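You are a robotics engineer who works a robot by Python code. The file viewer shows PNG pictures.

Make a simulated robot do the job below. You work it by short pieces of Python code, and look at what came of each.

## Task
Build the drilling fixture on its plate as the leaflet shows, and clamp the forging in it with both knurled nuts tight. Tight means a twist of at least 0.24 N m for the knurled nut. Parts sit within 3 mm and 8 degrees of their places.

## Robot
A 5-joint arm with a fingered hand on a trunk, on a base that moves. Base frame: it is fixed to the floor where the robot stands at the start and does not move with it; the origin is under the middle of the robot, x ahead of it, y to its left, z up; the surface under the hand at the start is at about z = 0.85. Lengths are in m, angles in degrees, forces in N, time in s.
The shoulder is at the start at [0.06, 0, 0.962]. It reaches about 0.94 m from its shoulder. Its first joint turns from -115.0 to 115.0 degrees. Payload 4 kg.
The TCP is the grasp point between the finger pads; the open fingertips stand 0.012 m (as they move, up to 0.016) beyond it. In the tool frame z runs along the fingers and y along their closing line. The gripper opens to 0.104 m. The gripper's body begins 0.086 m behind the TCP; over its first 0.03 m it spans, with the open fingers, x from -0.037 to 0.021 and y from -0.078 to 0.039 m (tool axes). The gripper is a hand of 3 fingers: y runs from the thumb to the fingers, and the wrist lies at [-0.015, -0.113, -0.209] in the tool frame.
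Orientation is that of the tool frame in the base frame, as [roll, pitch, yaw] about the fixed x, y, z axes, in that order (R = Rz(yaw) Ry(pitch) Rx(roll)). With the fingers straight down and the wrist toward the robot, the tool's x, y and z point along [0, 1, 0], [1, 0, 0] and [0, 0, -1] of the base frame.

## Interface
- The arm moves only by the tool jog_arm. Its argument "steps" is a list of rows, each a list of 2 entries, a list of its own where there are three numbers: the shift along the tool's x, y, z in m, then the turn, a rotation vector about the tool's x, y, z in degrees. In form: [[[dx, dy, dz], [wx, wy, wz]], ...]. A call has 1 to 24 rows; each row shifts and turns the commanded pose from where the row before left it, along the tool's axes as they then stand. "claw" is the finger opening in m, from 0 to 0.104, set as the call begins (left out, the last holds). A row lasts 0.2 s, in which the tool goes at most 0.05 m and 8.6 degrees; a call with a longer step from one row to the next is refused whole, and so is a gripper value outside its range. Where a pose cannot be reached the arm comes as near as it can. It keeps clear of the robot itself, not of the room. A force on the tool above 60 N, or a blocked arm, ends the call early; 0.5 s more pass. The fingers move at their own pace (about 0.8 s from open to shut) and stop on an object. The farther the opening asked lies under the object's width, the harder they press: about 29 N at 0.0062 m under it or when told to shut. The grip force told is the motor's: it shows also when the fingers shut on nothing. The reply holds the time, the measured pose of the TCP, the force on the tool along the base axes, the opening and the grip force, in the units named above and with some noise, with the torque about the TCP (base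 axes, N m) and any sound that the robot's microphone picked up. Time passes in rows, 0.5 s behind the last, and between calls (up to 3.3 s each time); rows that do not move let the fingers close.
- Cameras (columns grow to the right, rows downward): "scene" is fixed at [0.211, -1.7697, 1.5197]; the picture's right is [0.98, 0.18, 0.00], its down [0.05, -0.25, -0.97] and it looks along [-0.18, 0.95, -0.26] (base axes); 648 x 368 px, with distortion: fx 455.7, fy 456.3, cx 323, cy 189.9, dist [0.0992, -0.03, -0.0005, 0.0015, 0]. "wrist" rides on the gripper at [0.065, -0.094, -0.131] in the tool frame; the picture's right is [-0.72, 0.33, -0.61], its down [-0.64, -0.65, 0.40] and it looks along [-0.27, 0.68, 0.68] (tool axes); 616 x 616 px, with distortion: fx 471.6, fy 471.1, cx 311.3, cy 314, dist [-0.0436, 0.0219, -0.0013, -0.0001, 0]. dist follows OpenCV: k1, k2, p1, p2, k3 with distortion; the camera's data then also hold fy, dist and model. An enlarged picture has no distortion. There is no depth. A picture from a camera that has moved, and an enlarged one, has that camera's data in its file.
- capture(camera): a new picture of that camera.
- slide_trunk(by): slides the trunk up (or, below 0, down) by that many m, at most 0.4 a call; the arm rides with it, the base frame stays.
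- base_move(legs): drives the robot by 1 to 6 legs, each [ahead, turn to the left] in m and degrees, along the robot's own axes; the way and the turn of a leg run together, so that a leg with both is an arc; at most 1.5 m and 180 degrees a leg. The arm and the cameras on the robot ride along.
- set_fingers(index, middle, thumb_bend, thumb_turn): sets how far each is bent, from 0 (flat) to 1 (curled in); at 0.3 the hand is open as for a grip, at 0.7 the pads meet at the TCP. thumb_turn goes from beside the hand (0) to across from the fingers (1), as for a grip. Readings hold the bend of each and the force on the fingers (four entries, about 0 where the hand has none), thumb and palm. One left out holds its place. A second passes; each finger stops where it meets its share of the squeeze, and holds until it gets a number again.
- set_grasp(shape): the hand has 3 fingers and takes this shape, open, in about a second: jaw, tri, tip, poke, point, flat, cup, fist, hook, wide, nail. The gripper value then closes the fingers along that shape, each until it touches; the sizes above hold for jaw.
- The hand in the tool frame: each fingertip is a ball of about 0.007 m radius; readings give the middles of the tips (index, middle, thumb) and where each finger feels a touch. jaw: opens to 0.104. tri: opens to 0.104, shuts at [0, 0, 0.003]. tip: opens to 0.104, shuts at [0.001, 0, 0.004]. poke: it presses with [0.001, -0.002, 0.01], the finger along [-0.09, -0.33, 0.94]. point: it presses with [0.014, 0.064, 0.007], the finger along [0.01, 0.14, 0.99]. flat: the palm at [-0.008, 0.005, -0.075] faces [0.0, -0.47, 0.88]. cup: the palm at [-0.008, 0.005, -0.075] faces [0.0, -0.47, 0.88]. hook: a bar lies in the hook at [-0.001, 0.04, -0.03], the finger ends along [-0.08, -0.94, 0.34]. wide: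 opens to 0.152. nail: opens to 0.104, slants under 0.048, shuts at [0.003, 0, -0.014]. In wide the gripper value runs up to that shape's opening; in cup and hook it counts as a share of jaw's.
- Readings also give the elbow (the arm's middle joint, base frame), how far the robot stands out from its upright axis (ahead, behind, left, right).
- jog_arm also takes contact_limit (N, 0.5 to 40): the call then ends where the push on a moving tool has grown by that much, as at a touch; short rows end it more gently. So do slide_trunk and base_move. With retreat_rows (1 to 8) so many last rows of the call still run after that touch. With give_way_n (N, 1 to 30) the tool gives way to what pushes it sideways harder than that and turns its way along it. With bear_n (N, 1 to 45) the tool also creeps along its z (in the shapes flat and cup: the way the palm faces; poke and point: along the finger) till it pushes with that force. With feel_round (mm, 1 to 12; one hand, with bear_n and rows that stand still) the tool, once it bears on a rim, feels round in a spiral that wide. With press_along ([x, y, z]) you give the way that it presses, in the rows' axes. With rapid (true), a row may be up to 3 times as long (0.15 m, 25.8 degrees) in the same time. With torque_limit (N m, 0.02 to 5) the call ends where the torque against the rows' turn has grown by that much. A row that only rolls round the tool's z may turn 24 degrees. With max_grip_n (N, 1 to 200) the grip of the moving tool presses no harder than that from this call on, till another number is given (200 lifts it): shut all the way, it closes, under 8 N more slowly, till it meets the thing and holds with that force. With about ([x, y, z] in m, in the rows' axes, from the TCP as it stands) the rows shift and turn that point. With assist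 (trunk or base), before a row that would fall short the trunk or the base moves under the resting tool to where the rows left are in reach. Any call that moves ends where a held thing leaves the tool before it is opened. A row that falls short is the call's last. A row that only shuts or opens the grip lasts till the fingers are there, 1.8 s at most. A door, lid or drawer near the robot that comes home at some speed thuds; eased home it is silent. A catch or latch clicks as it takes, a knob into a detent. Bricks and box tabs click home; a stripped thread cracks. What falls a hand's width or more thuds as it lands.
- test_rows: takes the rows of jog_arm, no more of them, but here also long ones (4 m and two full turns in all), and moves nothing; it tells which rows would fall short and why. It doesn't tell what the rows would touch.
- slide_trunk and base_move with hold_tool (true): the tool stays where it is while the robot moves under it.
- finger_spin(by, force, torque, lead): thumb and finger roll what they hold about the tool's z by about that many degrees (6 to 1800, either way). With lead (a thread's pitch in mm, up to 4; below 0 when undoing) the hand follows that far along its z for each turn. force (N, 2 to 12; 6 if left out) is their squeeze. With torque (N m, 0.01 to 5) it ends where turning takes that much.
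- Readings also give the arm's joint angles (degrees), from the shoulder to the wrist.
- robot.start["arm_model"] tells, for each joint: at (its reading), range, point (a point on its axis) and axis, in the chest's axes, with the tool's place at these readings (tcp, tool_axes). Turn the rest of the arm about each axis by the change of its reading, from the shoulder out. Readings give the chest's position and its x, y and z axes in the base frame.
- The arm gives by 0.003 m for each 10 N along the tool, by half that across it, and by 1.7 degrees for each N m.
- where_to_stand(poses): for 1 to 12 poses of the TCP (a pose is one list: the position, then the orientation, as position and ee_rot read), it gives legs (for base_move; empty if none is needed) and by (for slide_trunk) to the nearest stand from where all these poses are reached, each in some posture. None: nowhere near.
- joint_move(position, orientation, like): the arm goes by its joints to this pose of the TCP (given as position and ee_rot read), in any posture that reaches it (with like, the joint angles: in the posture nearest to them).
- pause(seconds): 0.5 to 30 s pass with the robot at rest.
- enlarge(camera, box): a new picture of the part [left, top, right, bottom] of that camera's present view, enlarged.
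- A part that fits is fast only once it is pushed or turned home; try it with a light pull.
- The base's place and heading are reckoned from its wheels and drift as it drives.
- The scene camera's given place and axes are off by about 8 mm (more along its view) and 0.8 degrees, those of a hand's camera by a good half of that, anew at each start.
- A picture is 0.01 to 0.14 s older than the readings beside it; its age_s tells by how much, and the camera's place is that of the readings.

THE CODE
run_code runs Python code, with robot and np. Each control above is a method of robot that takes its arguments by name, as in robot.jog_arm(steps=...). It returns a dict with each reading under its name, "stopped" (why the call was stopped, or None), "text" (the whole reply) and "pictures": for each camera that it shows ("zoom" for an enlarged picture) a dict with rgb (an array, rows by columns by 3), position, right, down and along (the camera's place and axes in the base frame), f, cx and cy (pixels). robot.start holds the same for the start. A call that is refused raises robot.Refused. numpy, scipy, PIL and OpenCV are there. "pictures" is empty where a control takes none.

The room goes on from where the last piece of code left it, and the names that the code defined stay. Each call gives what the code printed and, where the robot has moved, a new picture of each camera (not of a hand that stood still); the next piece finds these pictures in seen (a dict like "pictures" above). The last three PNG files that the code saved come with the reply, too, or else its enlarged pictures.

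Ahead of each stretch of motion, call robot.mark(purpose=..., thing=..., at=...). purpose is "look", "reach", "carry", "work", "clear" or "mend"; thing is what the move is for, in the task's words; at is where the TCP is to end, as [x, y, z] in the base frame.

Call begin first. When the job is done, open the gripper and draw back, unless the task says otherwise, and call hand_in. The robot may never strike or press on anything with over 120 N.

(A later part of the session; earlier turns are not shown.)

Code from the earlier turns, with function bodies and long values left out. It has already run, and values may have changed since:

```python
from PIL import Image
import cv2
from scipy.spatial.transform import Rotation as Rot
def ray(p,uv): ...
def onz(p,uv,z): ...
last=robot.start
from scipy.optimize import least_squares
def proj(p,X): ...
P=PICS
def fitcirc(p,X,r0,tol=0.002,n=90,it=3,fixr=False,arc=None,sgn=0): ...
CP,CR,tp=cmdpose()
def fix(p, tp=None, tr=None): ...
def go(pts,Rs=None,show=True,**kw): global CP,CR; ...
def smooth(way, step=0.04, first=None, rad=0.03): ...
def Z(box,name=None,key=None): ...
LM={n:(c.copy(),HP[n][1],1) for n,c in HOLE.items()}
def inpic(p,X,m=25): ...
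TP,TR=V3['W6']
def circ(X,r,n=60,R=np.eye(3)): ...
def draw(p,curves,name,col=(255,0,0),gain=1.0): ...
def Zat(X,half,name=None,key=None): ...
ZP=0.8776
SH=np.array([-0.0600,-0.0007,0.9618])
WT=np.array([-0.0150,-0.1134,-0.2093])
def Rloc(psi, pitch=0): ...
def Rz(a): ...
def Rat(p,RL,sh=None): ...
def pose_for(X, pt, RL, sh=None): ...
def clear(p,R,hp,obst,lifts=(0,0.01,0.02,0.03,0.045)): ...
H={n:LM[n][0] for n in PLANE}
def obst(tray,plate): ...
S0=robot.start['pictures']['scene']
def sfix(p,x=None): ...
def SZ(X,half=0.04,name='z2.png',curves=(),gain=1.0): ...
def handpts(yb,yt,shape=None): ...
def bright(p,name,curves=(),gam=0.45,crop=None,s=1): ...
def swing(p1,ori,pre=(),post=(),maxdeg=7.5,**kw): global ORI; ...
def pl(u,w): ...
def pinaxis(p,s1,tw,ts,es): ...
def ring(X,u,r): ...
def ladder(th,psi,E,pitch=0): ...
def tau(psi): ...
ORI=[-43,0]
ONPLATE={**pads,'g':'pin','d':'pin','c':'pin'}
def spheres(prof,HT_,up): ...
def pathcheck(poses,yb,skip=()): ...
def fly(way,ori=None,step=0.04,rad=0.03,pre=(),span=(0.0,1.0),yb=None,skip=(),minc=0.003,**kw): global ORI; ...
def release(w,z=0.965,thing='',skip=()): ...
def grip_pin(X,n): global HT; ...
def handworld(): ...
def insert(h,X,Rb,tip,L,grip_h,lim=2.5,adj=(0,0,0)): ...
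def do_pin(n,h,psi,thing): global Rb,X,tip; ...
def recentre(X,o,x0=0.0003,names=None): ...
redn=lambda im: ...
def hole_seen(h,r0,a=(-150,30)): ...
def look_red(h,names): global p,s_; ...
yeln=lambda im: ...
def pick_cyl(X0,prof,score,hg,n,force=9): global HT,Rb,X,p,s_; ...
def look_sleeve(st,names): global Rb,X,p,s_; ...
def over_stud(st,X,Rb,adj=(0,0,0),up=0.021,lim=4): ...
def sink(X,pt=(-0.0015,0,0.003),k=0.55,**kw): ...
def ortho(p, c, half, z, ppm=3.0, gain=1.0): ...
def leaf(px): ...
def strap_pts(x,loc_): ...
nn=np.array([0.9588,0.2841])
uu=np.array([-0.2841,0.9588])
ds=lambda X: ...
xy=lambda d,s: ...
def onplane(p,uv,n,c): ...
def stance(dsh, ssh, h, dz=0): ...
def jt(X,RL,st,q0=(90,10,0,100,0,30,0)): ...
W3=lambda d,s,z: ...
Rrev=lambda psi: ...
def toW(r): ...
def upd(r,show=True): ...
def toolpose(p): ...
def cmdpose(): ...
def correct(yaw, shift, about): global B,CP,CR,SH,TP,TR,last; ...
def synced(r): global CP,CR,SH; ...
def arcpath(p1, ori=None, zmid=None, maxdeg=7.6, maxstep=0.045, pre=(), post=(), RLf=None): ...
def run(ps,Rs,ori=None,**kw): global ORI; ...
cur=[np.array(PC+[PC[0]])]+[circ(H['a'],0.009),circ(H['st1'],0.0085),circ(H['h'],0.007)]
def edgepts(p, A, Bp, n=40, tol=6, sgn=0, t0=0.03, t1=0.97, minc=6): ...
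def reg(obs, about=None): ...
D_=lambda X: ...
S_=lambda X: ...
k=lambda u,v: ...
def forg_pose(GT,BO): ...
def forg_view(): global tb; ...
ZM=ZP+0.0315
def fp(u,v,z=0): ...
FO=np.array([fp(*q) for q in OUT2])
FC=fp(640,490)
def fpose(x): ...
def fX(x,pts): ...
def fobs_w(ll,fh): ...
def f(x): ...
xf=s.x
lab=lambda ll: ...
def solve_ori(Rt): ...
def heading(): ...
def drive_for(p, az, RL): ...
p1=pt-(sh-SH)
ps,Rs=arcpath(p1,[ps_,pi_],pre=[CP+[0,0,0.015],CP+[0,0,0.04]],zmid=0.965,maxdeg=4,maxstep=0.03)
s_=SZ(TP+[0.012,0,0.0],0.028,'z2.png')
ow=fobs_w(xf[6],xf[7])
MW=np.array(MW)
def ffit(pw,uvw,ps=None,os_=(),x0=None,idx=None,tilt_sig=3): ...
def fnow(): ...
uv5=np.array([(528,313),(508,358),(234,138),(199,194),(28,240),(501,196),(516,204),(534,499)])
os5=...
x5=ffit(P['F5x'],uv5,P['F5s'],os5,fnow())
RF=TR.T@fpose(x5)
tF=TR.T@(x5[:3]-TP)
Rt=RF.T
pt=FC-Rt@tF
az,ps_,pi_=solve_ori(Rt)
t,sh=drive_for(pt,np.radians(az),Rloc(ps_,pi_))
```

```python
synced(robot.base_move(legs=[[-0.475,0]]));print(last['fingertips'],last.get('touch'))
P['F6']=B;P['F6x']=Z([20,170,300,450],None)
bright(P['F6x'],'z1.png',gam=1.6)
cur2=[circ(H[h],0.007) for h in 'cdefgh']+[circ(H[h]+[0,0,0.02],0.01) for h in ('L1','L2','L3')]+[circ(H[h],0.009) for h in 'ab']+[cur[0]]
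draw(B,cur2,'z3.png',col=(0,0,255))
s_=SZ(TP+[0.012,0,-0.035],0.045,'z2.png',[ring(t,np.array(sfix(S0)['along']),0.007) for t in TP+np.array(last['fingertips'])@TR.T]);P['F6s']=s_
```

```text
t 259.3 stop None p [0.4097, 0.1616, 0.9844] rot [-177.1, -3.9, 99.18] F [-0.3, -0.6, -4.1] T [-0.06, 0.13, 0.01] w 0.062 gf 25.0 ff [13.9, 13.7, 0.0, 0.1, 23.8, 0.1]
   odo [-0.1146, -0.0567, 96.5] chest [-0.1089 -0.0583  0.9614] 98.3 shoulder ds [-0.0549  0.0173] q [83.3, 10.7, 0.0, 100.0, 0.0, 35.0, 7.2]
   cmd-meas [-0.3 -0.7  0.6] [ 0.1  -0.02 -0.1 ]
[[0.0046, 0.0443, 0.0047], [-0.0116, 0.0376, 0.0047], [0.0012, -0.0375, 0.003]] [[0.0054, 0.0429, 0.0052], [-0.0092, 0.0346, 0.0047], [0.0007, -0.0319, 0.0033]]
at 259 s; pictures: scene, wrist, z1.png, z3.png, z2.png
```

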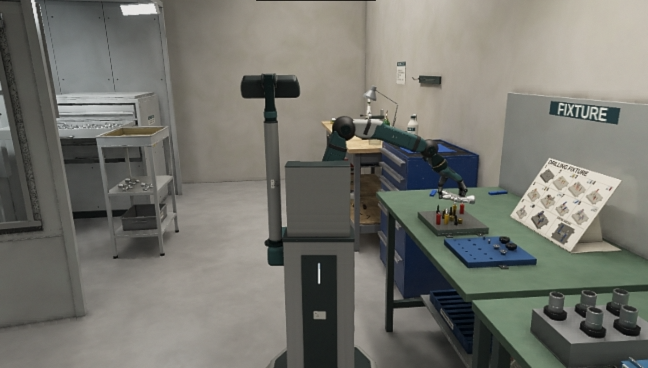

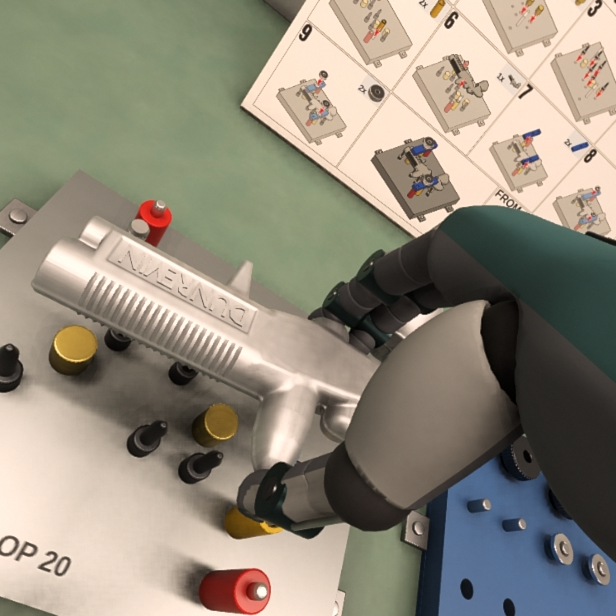

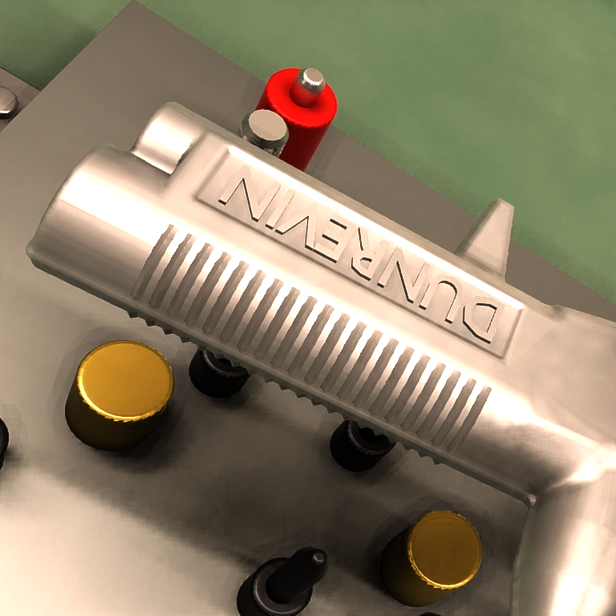

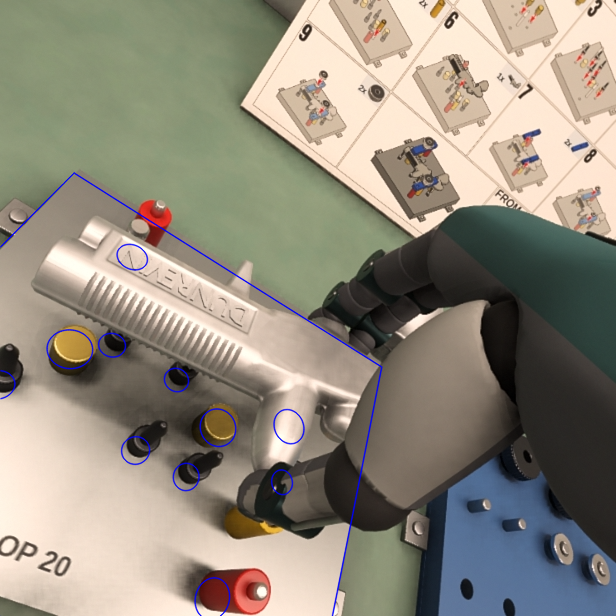

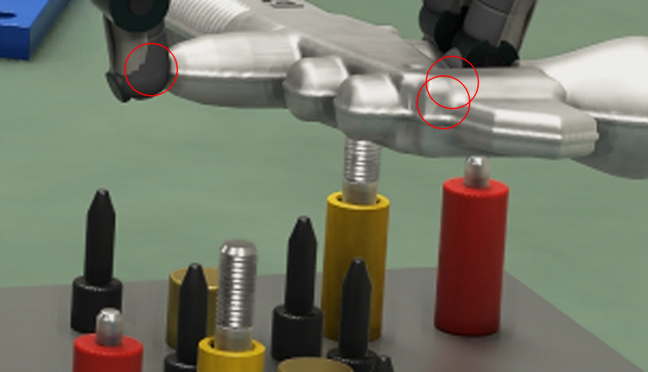

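```python
LM['at']=(np.r_[H['a'][:2],ZP+0.0427],0.009,0);LM['bt']=(np.r_[H['b'][:2]+[0.0002,0.0002],ZP+0.0427],0.009,0)
def rereg(names,yaw=True,tol=0.004,qmin=0.45,apply=True,extra=()):
    obs=[]
    for n in names:
        X0,r0,sg=LM[n]
        if not inpic(B,X0,10): continue
        p=Zat(X0,r0+0.007)
        c,r_,q=fitcirc(p,X0,r0,tol=tol,sgn=sg,it=5,fixr=True)
        c,r_,q=fitcirc(p,c,r0,tol=0.0008,sgn=sg)
        ok=q>qmin and abs(r_-r0)<0.0005
        print('  ',n,np.round((c-X0)[:2]*1000,2),round(r_*1000,2),round(q,2),ok)
        if ok: obs.append((c[None],(lambda X0:lambda X:(X-X0)[0,:2])(X0)))
    obs+=list(extra)
    if not obs: return
    if not yaw:
        x=np.r_[-np.mean([fn(c) for c,fn in obs],0)*1000,0];print('shift',x)
    else: x=reg(obs)
    if apply: correct(np.radians(x[2]),x[:2]/1000,TP.copy())
    return x
rereg(['L3t','L1t','st2','at','bt'])
rereg(['L3t','L1t','st2','at','bt'],tol=0.0012)
P['F6x']=fix(P['F6x'])
draw(B,cur2,'z3.png',col=(0,0,255))
s_=SZ(TP+[0.012,0,0.0],0.028,'z2.png');P['F6s']=s_
Image.fromarray(cv2.resize(s_['rgb'],None,fx=1.6,fy=1.6,interpolation=cv2.INTER_CUBIC)).save('z2.png')
```

```text
L3t [3.89 0.35] 9.69 0.72 True
   L1t [3.85 0.48] 9.78 0.72 True
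   st2 [3.6 0.1] 3.94 0.99 True
   at [3.42 1.14] 8.81 0.79 True
   bt [3.   0.06] 8.78 0.64 True
reg [-3.51 -0.38  0.12] rms 0.35
   L3t [ 0.21 -0.05] 9.69 0.74 True
   L1t [0.31 0.12] 9.77 0.76 True
   st2 [-0.11 -0.24] 3.94 0.98 True
   at [0.   0.66] 8.82 0.79 True
   bt [-0.77 -0.21] 8.81 0.63 True
reg [0.   0.01 0.  ] rms 0.36
at 259 s; pictures: z3.png, z2.png
```

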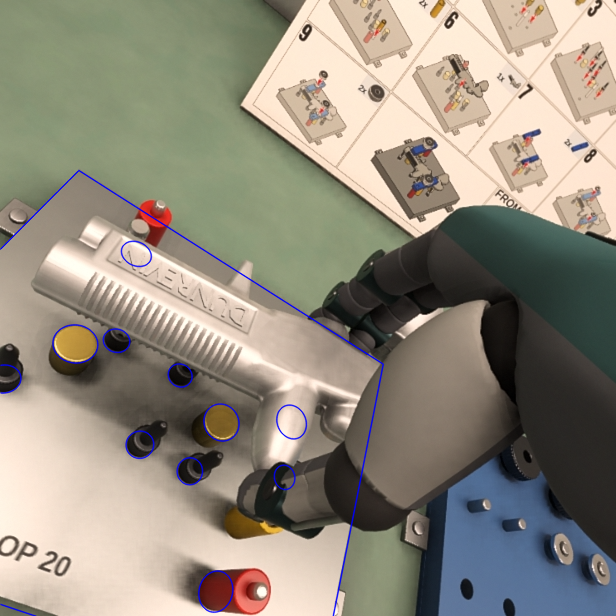

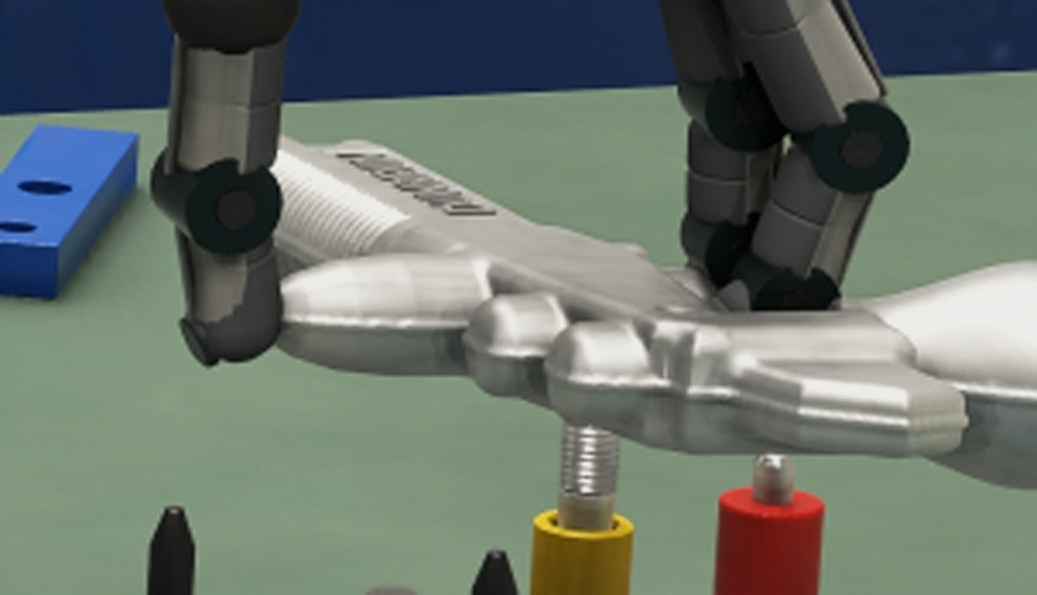

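```python
uv6=np.array([(524,312),(505,358),(229,141),(195,198),(27,246),(500,198),(514,205),(533,499)])
os6=[(fp(1133,365),k(908,421)),(fp(1110,290),k(964,414)),(fp(1082,455),k(800,412)),(fp(625,825),k(279,319))]
print(fnow())
x6=ffit(P['F6x'],uv6,P['F6s'],os6,fnow())
draw(P['F6x'],[fX(x6,FO),fX(x6,lab(xf[6]))],'z1.png',col=(0,0,255))
draw(P['F6s'],[fX(x6,FO)+[x6[6]/1000,0,x6[7]/1000]],'z2.png')
RF=TR.T@fpose(x6);tF=TR.T@(x6[:3]-TP)
def best_place(wt=0.35):
    # yaw exact, tilt as small as the five joints allow
    def pose(x):
        RL=Rloc(*x);p_,R=pose_for(FC,tF,RL);return p_,R
    def f(x):
        p_,R=pose(x);v=np.degrees(Rot.from_matrix(R@RF).as_rotvec());return v*[wt,wt,1]
    s=least_squares(f,ORI);p_,R=pose(s.x);v=f(s.x)/[wt,wt,1]
    print('ori',s.x,'tilt n,u',v[:2]@nn,v[:2]@uu,'yaw',v[2],p_);return p_,list(s.x)
pt,ori=best_place(0.2)
```

```text
[ 0.4247  0.1711  0.9807 -1.71    1.2342  1.0074]
[ 0.4247  0.1713  0.9809 -3.0411  1.1169  0.8781  1.9533  0.5941] [-0.1 -0.1  1.  -0.8  0.6 -0.2  0.9 -1.4 -0.8  1.7 -1.4  0.7  1.2  0.1 -1.8  0.1 -0.4 -0.   0.  -0.1  1.4 -0.3 -0.1 -0.  -3.6  0.6  1.3  0.4]
ori [-7.7636  2.0418] tilt n,u -1.5720639605333226 0.019599371055127865 yaw -0.043030800262047586 [0.4046 0.1749 0.9123]
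at 259 s; pictures: z1.png, z2.png
```

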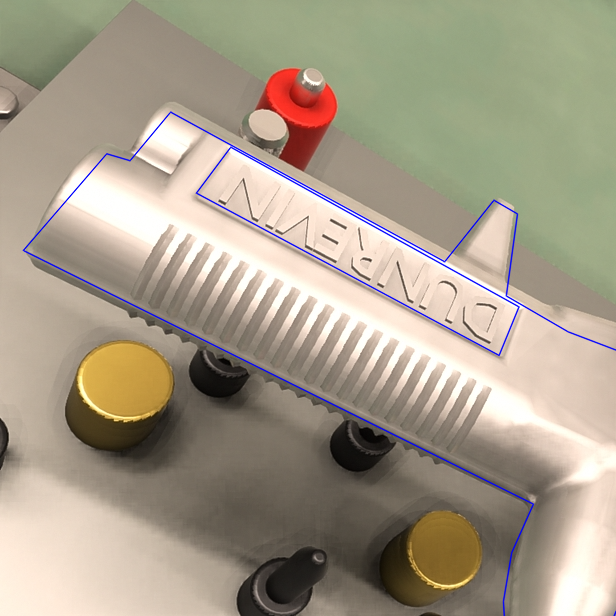

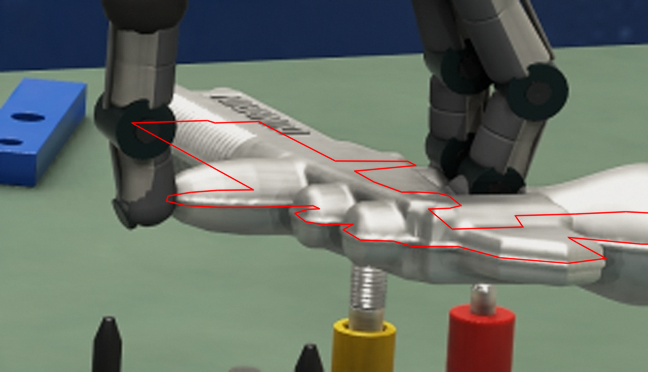

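```python
Rp=Rat(pt,Rloc(*ori));tb=pt+np.array(last['fingertips'])@Rp.T
for i,t in enumerate(tb): print(i,np.round((t-[0,0,ZP])*1000,1),{h:round(np.linalg.norm((t-H[h])[:2])*1000,1) for h in ('e','f','h','st1')})
g=pt+[0,0,0.015]
pts=smooth([CP,[g[0],g[1],0.972],g],0.012,rad=0.008)
n=len(pts);Rs=[Rat(q_,Rloc(*(np.array(ORI)+(np.array(ori)-ORI)*min(1,(i+1)/2)))) for i,q_ in enumerate(pts)]
run(pts,Rs,ori,contact_limit=4);print(last['fingertips'],last.get('touch'))
rereg(['L3t','st2','at','bt'],yaw=False,tol=0.002,apply=False)
P['F7x']=Z([20,170,300,450],None);bright(P['F7x'],'z1.png',gam=1.5)
s_=SZ(TP+[0.016,0,-0.008],0.034,'z2.png');P['F7s']=s_
Image.fromarray(cv2.resize(s_['rgb'],None,fx=1.6,fy=1.6,interpolation=cv2.INTER_CUBIC)).save('z2.png')
print(fnow(),FC)
```

```text
0 [447.5 186.4  28.9] {'e': np.float64(58.3), 'f': np.float64(21.7), 'h': np.float64(55.7), 'st1': np.float64(81.8)}
1 [443.2 169.5  27.6] {'e': np.float64(58.3), 'f': np.float64(34.8), 'h': np.float64(46.8), 'st1': np.float64(66.7)}
2 [367.2 170.8  33.2] {'e': np.float64(31.0), 'f': np.float64(73.6), 'h': np.float64(30.6), 'st1': np.float64(53.4)}
t 262.3 stop None p [0.4045, 0.1756, 0.9263] rot [-177.9, -5.4, 98.6] F [-1.2, -0.9, -4.1] T [-0.05, 0.06, -0.02] w 0.062 gf 25.4 ff [14.0, 13.8, 0.0, 0.0, 23.8, 0.0]
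   at [0.4046 0.1756 0.9266] cmd [0.4046 0.1749 0.9273] err mm [-0.   0.7 -0.7] rot err [ 0.08 -0.17 -0.26]
[[0.0046, 0.0443, 0.0047], [-0.0116, 0.0376, 0.0047], [0.0012, -0.0375, 0.003]] [[0.0055, 0.0427, 0.0046], [-0.01, 0.035, 0.004], [0.0013, -0.0325, 0.0033]]
   L3t [0.12 0.49] 9.79 0.43 False
   st2 [-0.22 -0.14] 3.95 0.94 True
   bt [-1.3  -0.24] 8.87 0.59 True
shift [0.7603 0.1899 0.    ]
[ 0.4237  0.1853  0.9234 -1.7212  0.0978  0.2321] [0.4238 0.1845 0.9091]
at 262 s; pictures: scene, wrist, z1.png, z2.png
```

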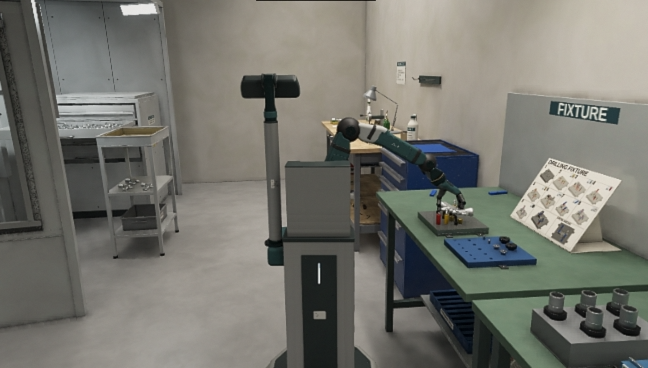

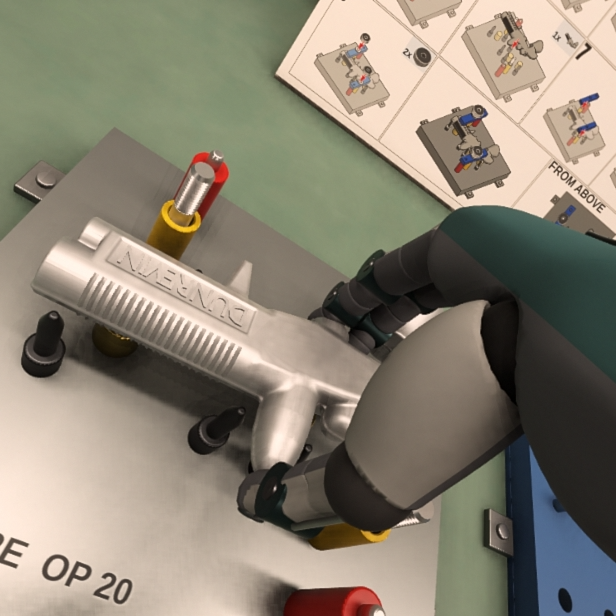

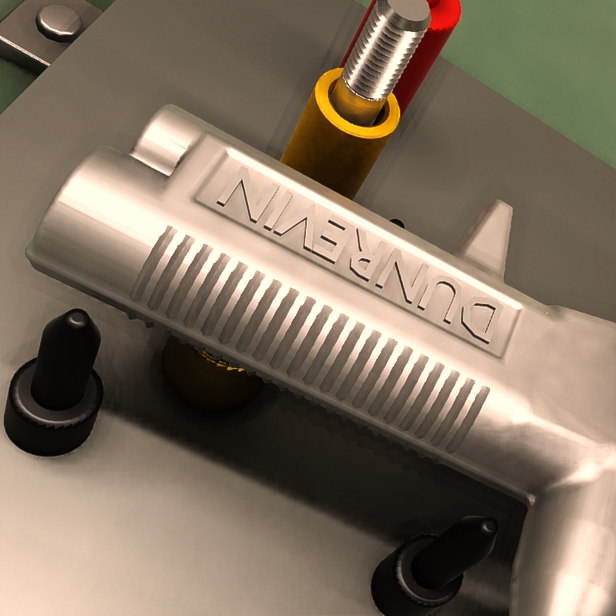

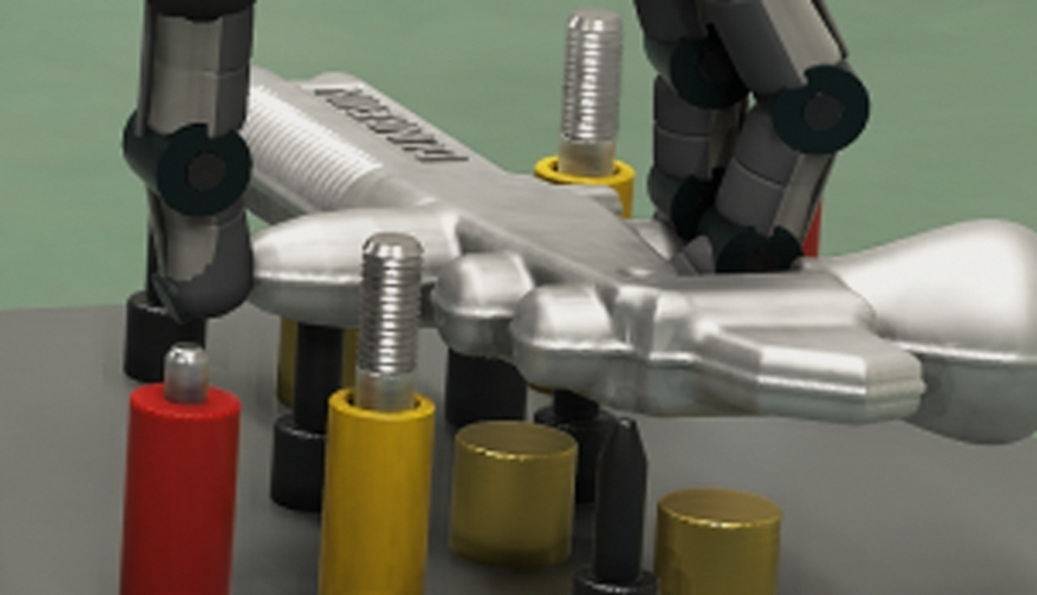

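```python
uv7=np.array([(522,312),(503,358),(227,143),(193,200),(26,249),(499,199),(513,206),(532,499)])
os7=[(fp(1133,365),k(869,392)),(fp(1110,290),k(924,387)),(fp(1082,455),k(760,381))]
x7=ffit(P['F7x'],uv7,P['F7s'],os7,fnow())
draw(P['F7x'],[fX(x7,FO),fX(x7,lab(xf[6]))]+[circ(H[h]+[0,0,0.040],0.0014) for h in 'cegf'],'z1.png',col=(0,0,255))
draw(P['F7s'],[fX(x7,FO)+[x7[6]/1000,0,x7[7]/1000]],'z2.png')
for h,uv in (('c',(77,318)),('e',(488,526))):
    t=onz(P['F7x'],uv,ZP+0.040);print(h,'seen-map',(t-H[h])[:2]*1000)
    # same point carried to the seated frame, if the forging only sank
    q=fX(x7,np.r_[H[h][:2],ZM])[0];print('   forging offset at this pin (d,s,z)',np.round([(q-t)[:2]@nn*1000,(q-t)[:2]@uu*1000,(q[2]-ZM)*1000],2))
p=Z([230,380,350,500],None);bright(p,'z3.png',[circ(H['h']+[0,0,0.040],0.0014),fX(x7,FO)],gam=0.7)
```

```text
[ 0.4239  0.1854  0.9231 -2.1213 -0.0236  0.3421  1.99   -0.3333] [-0.   0.   1.1 -0.7  0.5  0.1  0.9 -1.1 -0.6  1.9 -1.8  0.4  0.8 -0.3 -1.8 -0.1 -0.1 -0.  -0.9  0.2  0.7 -1.2 -0.2  0.7  1.3 -0.2]
c seen-map [ 0.1885 -0.1005]
   forging offset at this pin (d,s,z) [-0.34  0.8  10.67]
e seen-map [0.1123 0.0677]
   forging offset at this pin (d,s,z) [ 0.11  0.67 13.32]
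at 262 s; pictures: z1.png, z2.png, z3.png
```

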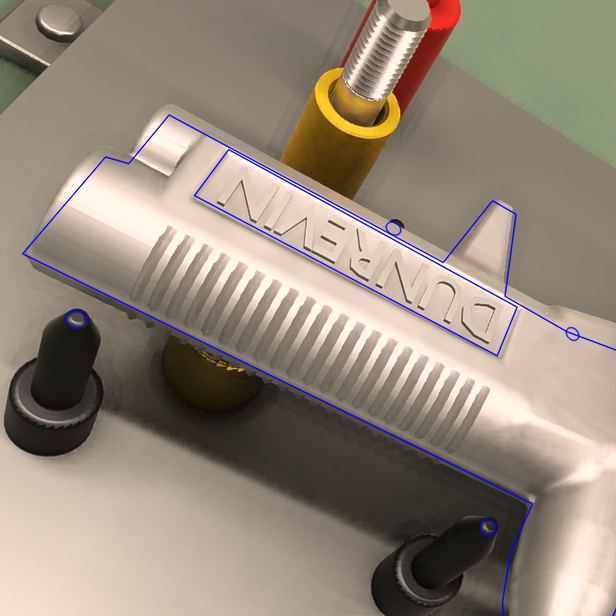

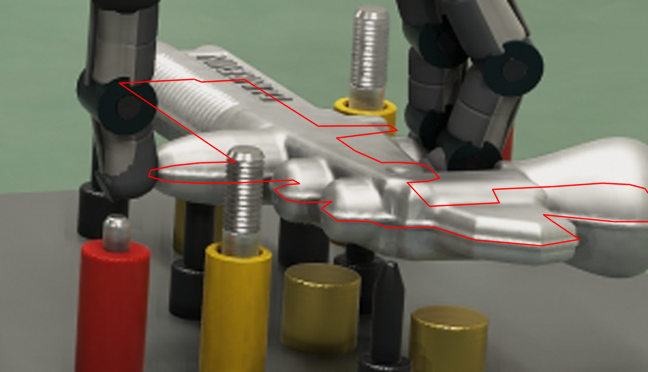

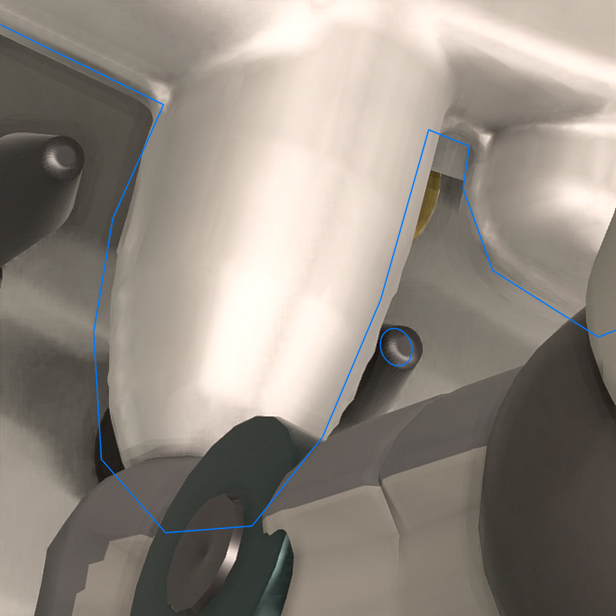

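```python
z0=TP[2];d1=np.array([0.0001,-0.0002,0])
pts=[CP+d1-[0,0,z] for z in (0.005,0.009,0.012,0.0145,0.0165)]
r=go(pts,[Rat(q_,Rloc(*ORI)) for q_ in pts],contact_limit=7)
print('sunk',(z0-TP[2])*1000,'of 14',r['fingertips'],r.get('touch'))
P['F8x']=Z([20,170,300,450],None);draw(P['F8x'],[FO,lab(xf[6])]+[circ(H[h]+[0,0,0.040],0.0014) for h in 'cegf'],'z1.png',col=(0,0,255))
s_=SZ(TP+[0.016,0,-0.0],0.034,'z2.png',[FO+[0.0015,0,0]])
```

```text
t 263.6 stop None p [0.4052, 0.1753, 0.9117] rot [-178.0, -5.4, 98.6] F [1.3, -0.2, -1.8] T [0.01, 0.02, 0.02] w 0.062 gf 25.3 ff [14.1, 14.0, 0.0, 0.1, 24.2, 0.0]
   at [0.4046 0.1759 0.9116] cmd [0.4047 0.1747 0.9108] err mm [-0.1  1.2  0.8] rot err [-0.03 -0.16 -0.32]
sunk 15.035132825649944 of 14 [[0.0046, 0.0443, 0.0047], [-0.0116, 0.0376, 0.0047], [0.0012, -0.0375, 0.003]] [[0.0055, 0.0432, 0.0052], [-0.0102, 0.0352, 0.0034], [0.0007, -0.0317, 0.0036]]
at 264 s; pictures: scene, wrist, z1.png, z2.png
```

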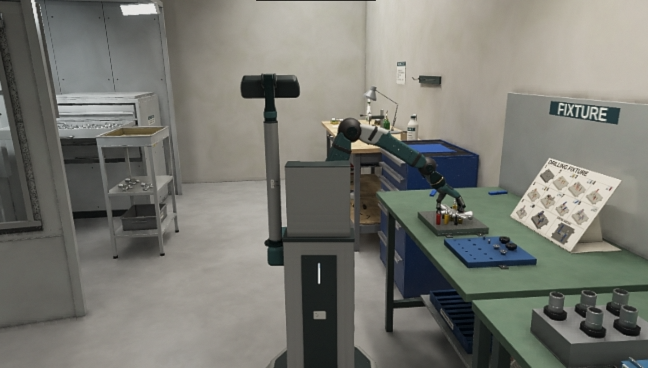

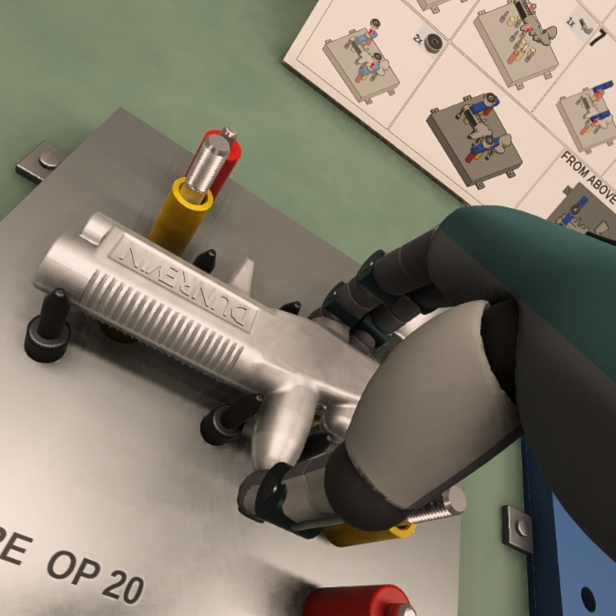

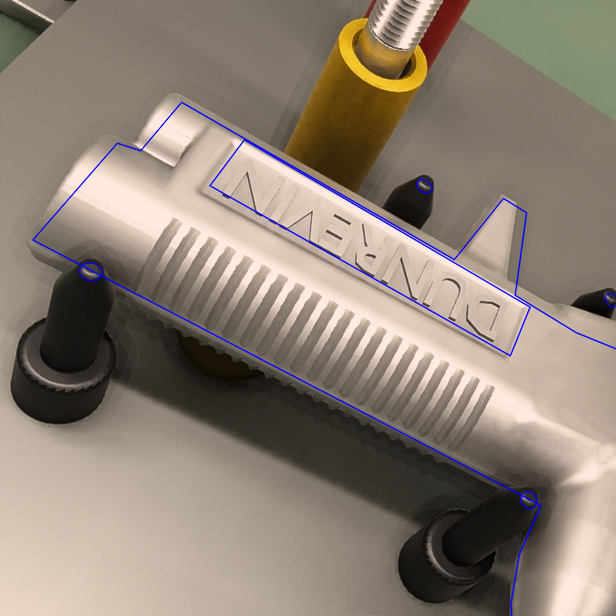

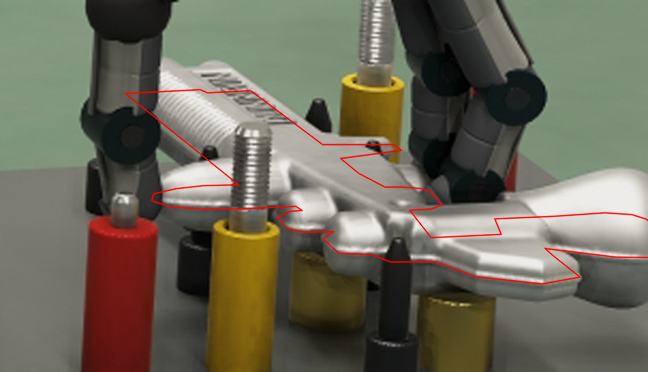

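```python
robot.mark(purpose='clear',thing='forging',at=[float(CP[0]),float(CP[1]),0.985])
d=np.r_[TR[:2,1]*0.002,0]
pts=[CP.copy(),CP.copy(),CP+d,CP+d+[0,0,0.012],CP+d+[0,0,0.035],CP+d+[0,0,0.074]]
r=go(pts,[Rat(q_,Rloc(*ORI)) for q_ in pts],claw=0.088,max_grip_n=30)
rereg(['st2','at','bt','st1'],yaw=False,tol=0.002,apply=False)
P['F9']=Z([20,250,380,610],None);draw(P['F9'],[FO,lab(xf[6])]+[circ(H[h]+[0,0,0.040],0.0014) for h in 'cegfhd'],'z1.png',col=(0,0,255))
s_=SZ(FC+[0.0,0,0.0],0.036,'z2.png',[FO+[0.001,0,0]]);P['F9s']=s_
Image.fromarray(cv2.resize(s_['rgb'],None,fx=1.6,fy=1.6,interpolation=cv2.INTER_CUBIC)).save('z3.png')
```

```text
t 266.0 stop None p [0.407, 0.1744, 0.9843] rot [-178.0, -5.6, 98.4] F [-0.6, -0.5, -0.1] T [-0.02, 0.0, -0.02] w 0.0866 gf 0.1 ff [0.1, 0.0, 0.0, 0.0, 0.0, 0.0]
   at [0.4071 0.1745 0.9843] cmd [0.4067 0.175  0.9848] err mm [ 0.4 -0.5 -0.6] rot err [-0.04 -0.01 -0.01]
   st2 [-0.18  0.35] 3.96 0.99 True
   bt [-0.8   0.47] 8.8 0.7 True
   st1 [-0.19 -0.19] 3.41 0.67 False
shift [ 0.4906 -0.4068  0.    ]
at 266 s; pictures: scene, wrist, z1.png, z2.png, z3.png
```

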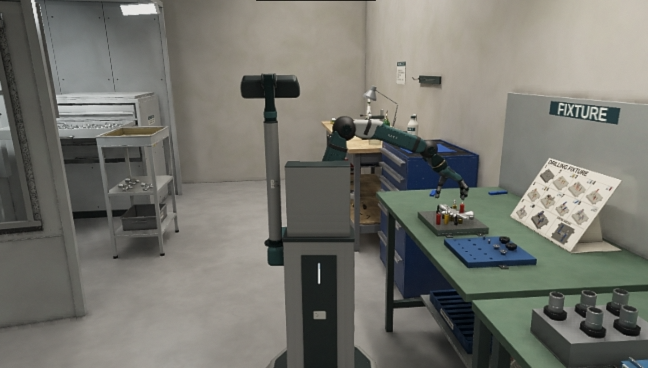

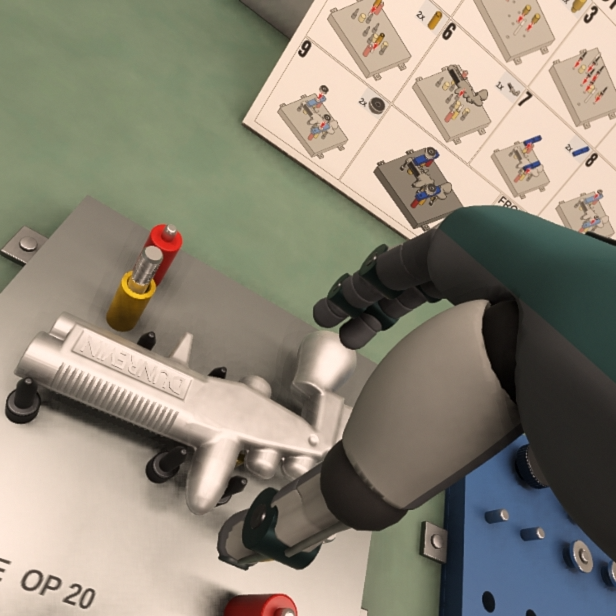

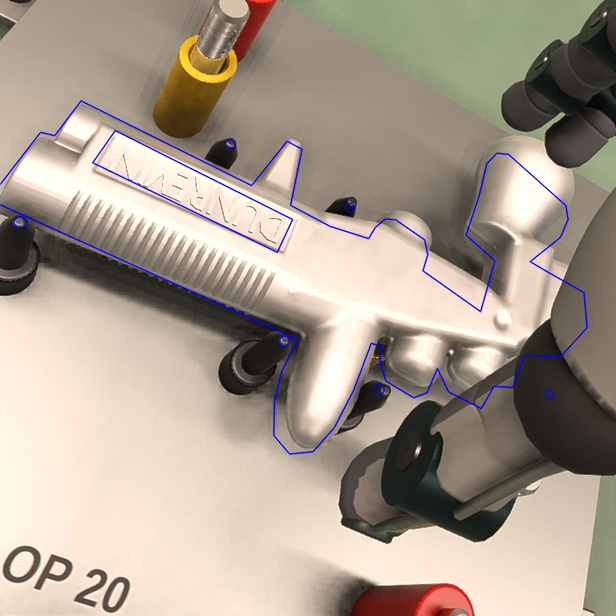

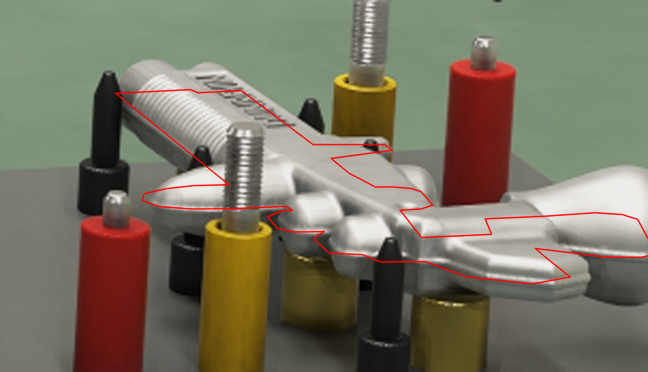

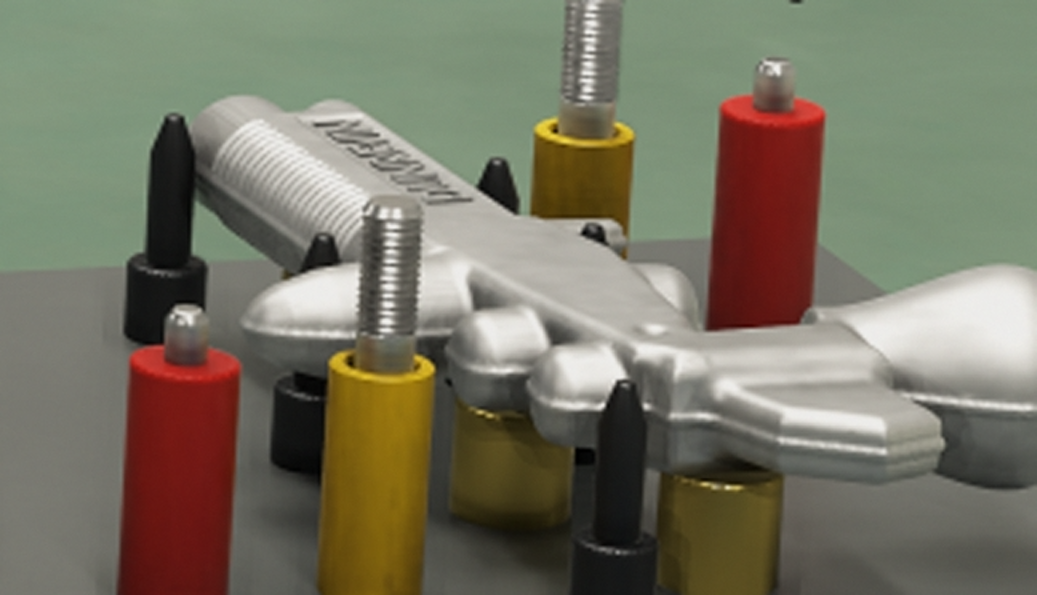

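```python
P['F9x']=Z([5,290,245,530],None);bright(P['F9x'],'z1.png',gam=1.6)
P['F9y']=Z([170,320,380,530],None);bright(P['F9y'],'z2.png',[FO]+[circ(H[h]+[0,0,0.040],0.0014) for h in 'cegfhd'],gam=1.3)
im,f_,inv_=ortho(P['F9'],(0.43,0.18),0.1,ZM,ppm=4);im=im.copy()
cv2.polylines(im,[np.round(f_(FO)*16).astype(np.int32)],False,(0,0,255),1,cv2.LINE_AA,4)
for h in 'cdefgh': cv2.circle(im,tuple(np.round(f_(H[h])[0]).astype(int)),16,(255,0,0),1,cv2.LINE_AA)
Image.fromarray(im).save('z3.png')
```

```text
at 266 s; pictures: z1.png, z2.png, z3.png
```

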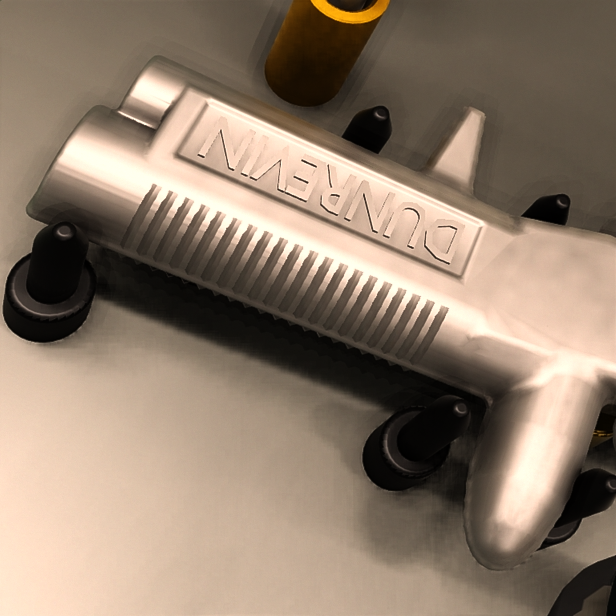

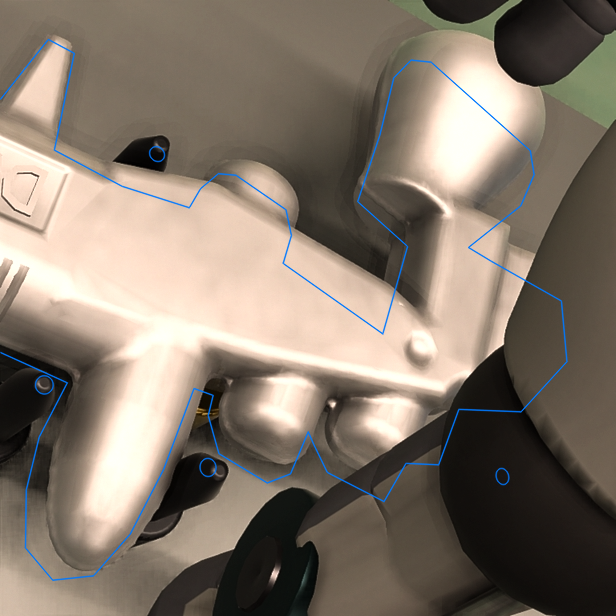

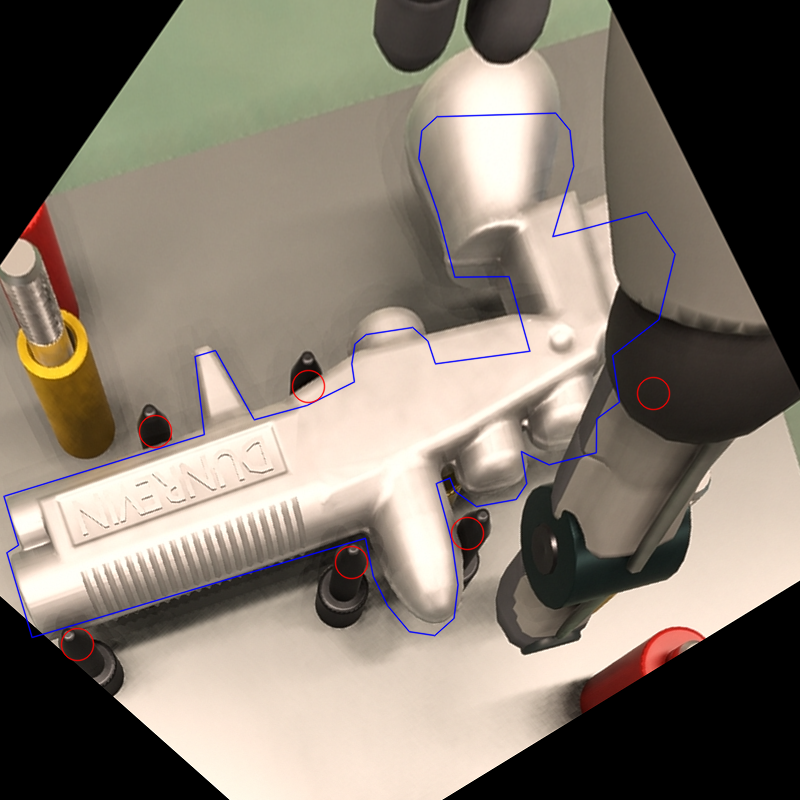

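```python
uv9=np.array([(484,227),(464,279),(209,99),(178,154),(27,209),(470,107),(485,114),(490,400)])
os9=[(fp(1133,365),k(887,450)),(fp(1110,290),k(944,443)),(fp(1082,455),k(779,437)),(fp(625,825),k(243,323))]
x9=ffit(P['F9x'],uv9,P['F9s'],os9,np.r_[FC,0,0,0])
print('offset mm (d,s,z)',(x9[:2]-FC[:2])@nn*1000,(x9[:2]-FC[:2])@uu*1000,(x9[2]-FC[2])*1000)
bright(P['F9y'],'z2.png',[fX(x9,FO)]+[circ(H[h]+[0,0,0.040],0.0014) for h in 'cegfhd'],gam=1.3)
draw(P['F9s'],[fX(x9,FO)+[x9[6]/1000,0,x9[7]/1000]]+[circ(H[h]+[0,0,0.040],0.0014) for h in 'cegfhd'],'z1.png')
for h,uv in (('e',(44,383)),('h',(217,471)),('f',(162,143))): print(h,(onz(P['F9y'],uv,ZP+0.04)-H[h])[:2]*1000)
```

```text
[ 0.4262  0.1842  0.9087 -0.0316 -0.1554  2.1727  1.3309  0.6788] [-0.2  2.   0.8 -1.4 -0.1 -1.3  0.4  0.1 -0.3  0.6 -1.2  1.   0.3 -0.5  0.1 -0.3 -0.  -0.1 -0.7  0.  -0.2 -1.4 -0.4  0.8  1.3  0.4  0.9  0.5]
offset mm (d,s,z) 2.2067497785733297 -0.90786019430919 -0.3984815048547752
e [0.1478 0.126 ]
h [ 0.4931 -1.6641]
f [2.287  0.5213]
at 266 s; pictures: z2.png, z1.png
```

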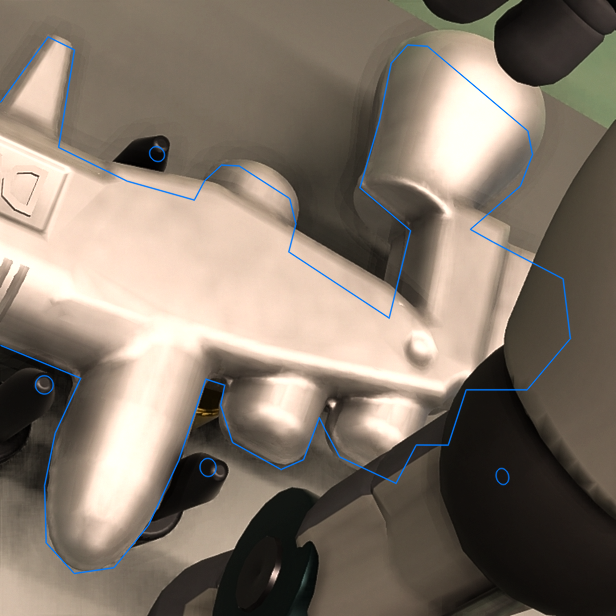

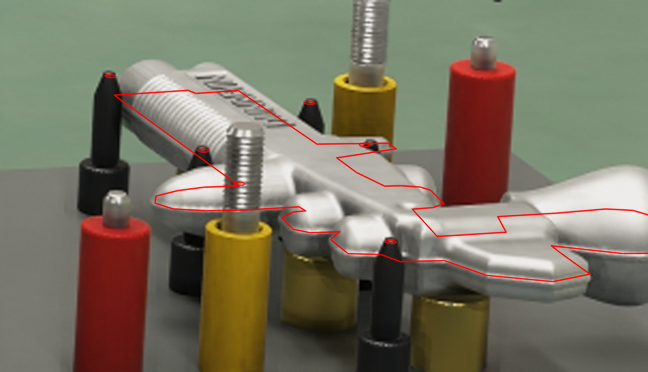

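```python
fc=fX(x9,fp(936,78))[0];e1_=fX(x9,fp(1022,103))[0]-fX(x9,fp(850,56))[0];nf=np.cross([0,0,1],e1_);nf/=np.linalg.norm(nf);print(fc,nf)
ft=np.array(last['fingertips']);fm=ft[:2].mean(0)
ori=[-7.0,20]
g,Rg=pose_for(fc+nf*(0.0075+0.005),fm,Rloc(*ori));tb=g+ft@Rg.T
print(np.round(tb,4),[round(np.linalg.norm((tb[2]-H[h])[:2])*1000,1) for h in ('st1','d','h')],(tb[:2]-fc)@nf*1000)
o=obst([],ONPLATE);print(clear(g,Rg,handpts(50,51),o))
robot.mark(purpose='mend',thing='forging',at=(g-nf*0.009).tolist())
pts=smooth([CP,[g[0],g[1],0.975],g],0.02,rad=0.025);n=len(pts)
Rs=[Rat(q_,Rloc(*(np.array(ORI)+(np.array(ori)-ORI)*min(1,(i+1)/4)))) for i,q_ in enumerate(pts)]
print([np.round((q_+ft@R_.T)[[0,2]],3).tolist() for q_,R_ in zip(pts,Rs)])
```

```text
[0.505  0.1588 0.9089] [ 0.9976  0.0687 -0.    ]
[[0.5166 0.1681 0.909 ]
 [0.5184 0.1513 0.9089]
 [0.4213 0.1525 0.9447]] [np.float64(39.1), np.float64(37.3), np.float64(26.7)] [12.148 12.852]
(np.float64(0.026992629128850736), 'st1')
[[[0.473, 0.183, 0.973], [0.372, 0.164, 0.985]], [[0.488, 0.178, 0.966], [0.389, 0.16, 0.986]], [[0.504, 0.173, 0.959], [0.406, 0.156, 0.987]], [[0.514, 0.169, 0.944], [0.419, 0.153, 0.979]], [[0.517, 0.168, 0.926], [0.421, 0.152, 0.962]], [[0.517, 0.168, 0.909], [0.421, 0.152, 0.945]]]
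at 266 s; pictures: none, as the robot has not moved
```

```python
run(pts,Rs,ori);tb=TP+np.array(last['fingertips'])@TR.T
print('gap',(tb[:2]-fc)@nf*1000-7,last.get('touch'))
s_=SZ(FC+[0.035,0,0.005],0.036,'z2.png',[fX(x9,FO)+[x9[6]/1000,0,x9[7]/1000]]+[ring(t+[0.001,0,0],np.array(sfix(S0)['along']),0.007) for t in tb])
```

```text
t 268.3 stop None p [0.4715, 0.1565, 0.9323] rot [-160.1, -2.5, 95.3] F [0.0, -0.2, 0.4] T [-0.02, -0.02, -0.01] w 0.0866 gf 0.0 ff [0.0, 0.1, 0.0, 0.1, 0.0, 0.0]
   at [0.4713 0.1566 0.9312] cmd [0.4706 0.1574 0.9302] err mm [ 0.7 -0.8  1. ] rot err [-0.12 -0.01 -0.09]
gap [5.8705 6.5979] None
at 268 s; pictures: scene, wrist, z2.png
```

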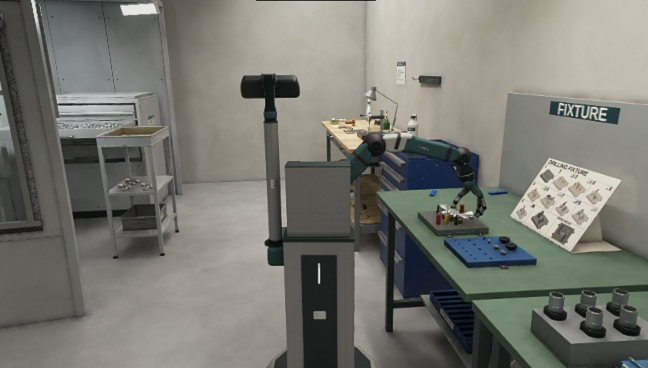

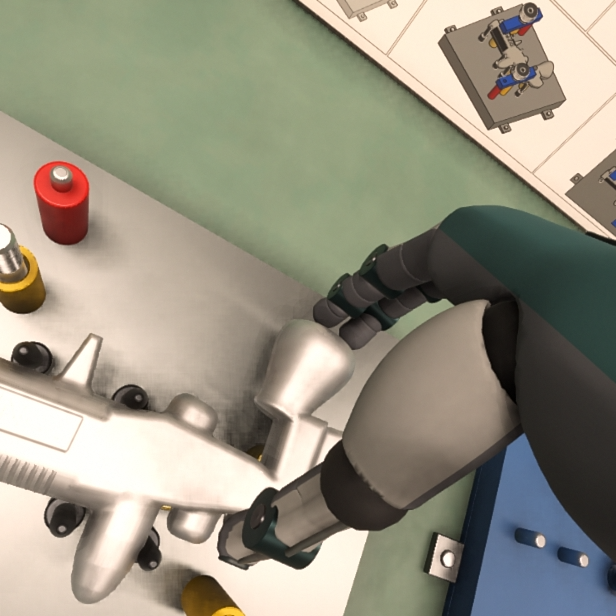

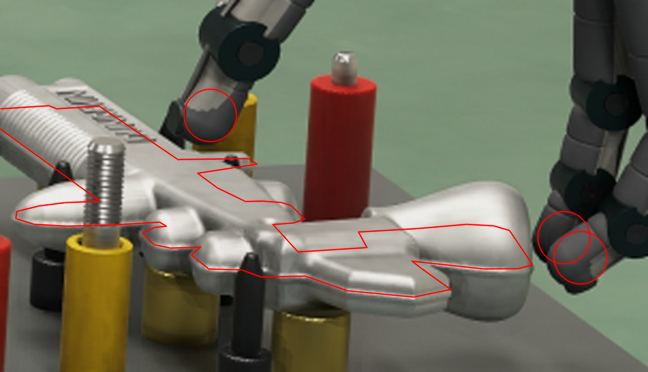

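```python
def top_check(name='z1.png'):
    p=Z([0,280,336,616],None,'Ft');im,f_,inv_=ortho(p,(0.43,0.185),0.075,ZM,ppm=6);im=im.copy()
    cv2.polylines(im,[np.round(f_(FO)*16).astype(np.int32)],False,(0,0,255),1,cv2.LINE_AA,4)
    for h in 'efgh':
        q=onz(p,proj(p,H[h]+[0,0,0.04])[0],ZM);cv2.circle(im,tuple(np.round(f_(q)[0]).astype(int)),8,(255,0,0),1,cv2.LINE_AA)
    Image.fromarray(im).save(name)
top_check('z3.png')
dv=-np.r_[0.985,0.17,0]
pts=[CP+dv*t-[0,0,0.0005] for t in (0.004,0.007,0.0093)]
r=go(pts,[Rat(q_,Rloc(*ORI)) for q_ in pts],contact_limit=4);print(r.get('touch'))
top_check()
s_=SZ(FC+[0.025,0,0.005],0.036,'z2.png',[FO+[0.0013,0,0.0003]]+[circ(H[h]+[0,0,0.040],0.0014) for h in 'cegfhd'])
```

```text
t 269.4 stop None p [0.4633, 0.1544, 0.9298] rot [-160.1, -2.5, 95.3] F [0.2, -0.6, 0.6] T [-0.01, -0.03, -0.03] w 0.087 gf 0.1 ff [0.5, 0.2, 0.1, 0.0, 0.0, 0.0]
   at [0.4629 0.1545 0.9298] cmd [0.4614 0.1558 0.9297] err mm [ 1.5 -1.3  0.1] rot err [-0.11  0.03  0.02]
[[0.0055, 0.0462, 0.0052], None, None]
at 269 s; pictures: scene, wrist, z3.png, z1.png, z2.png
```

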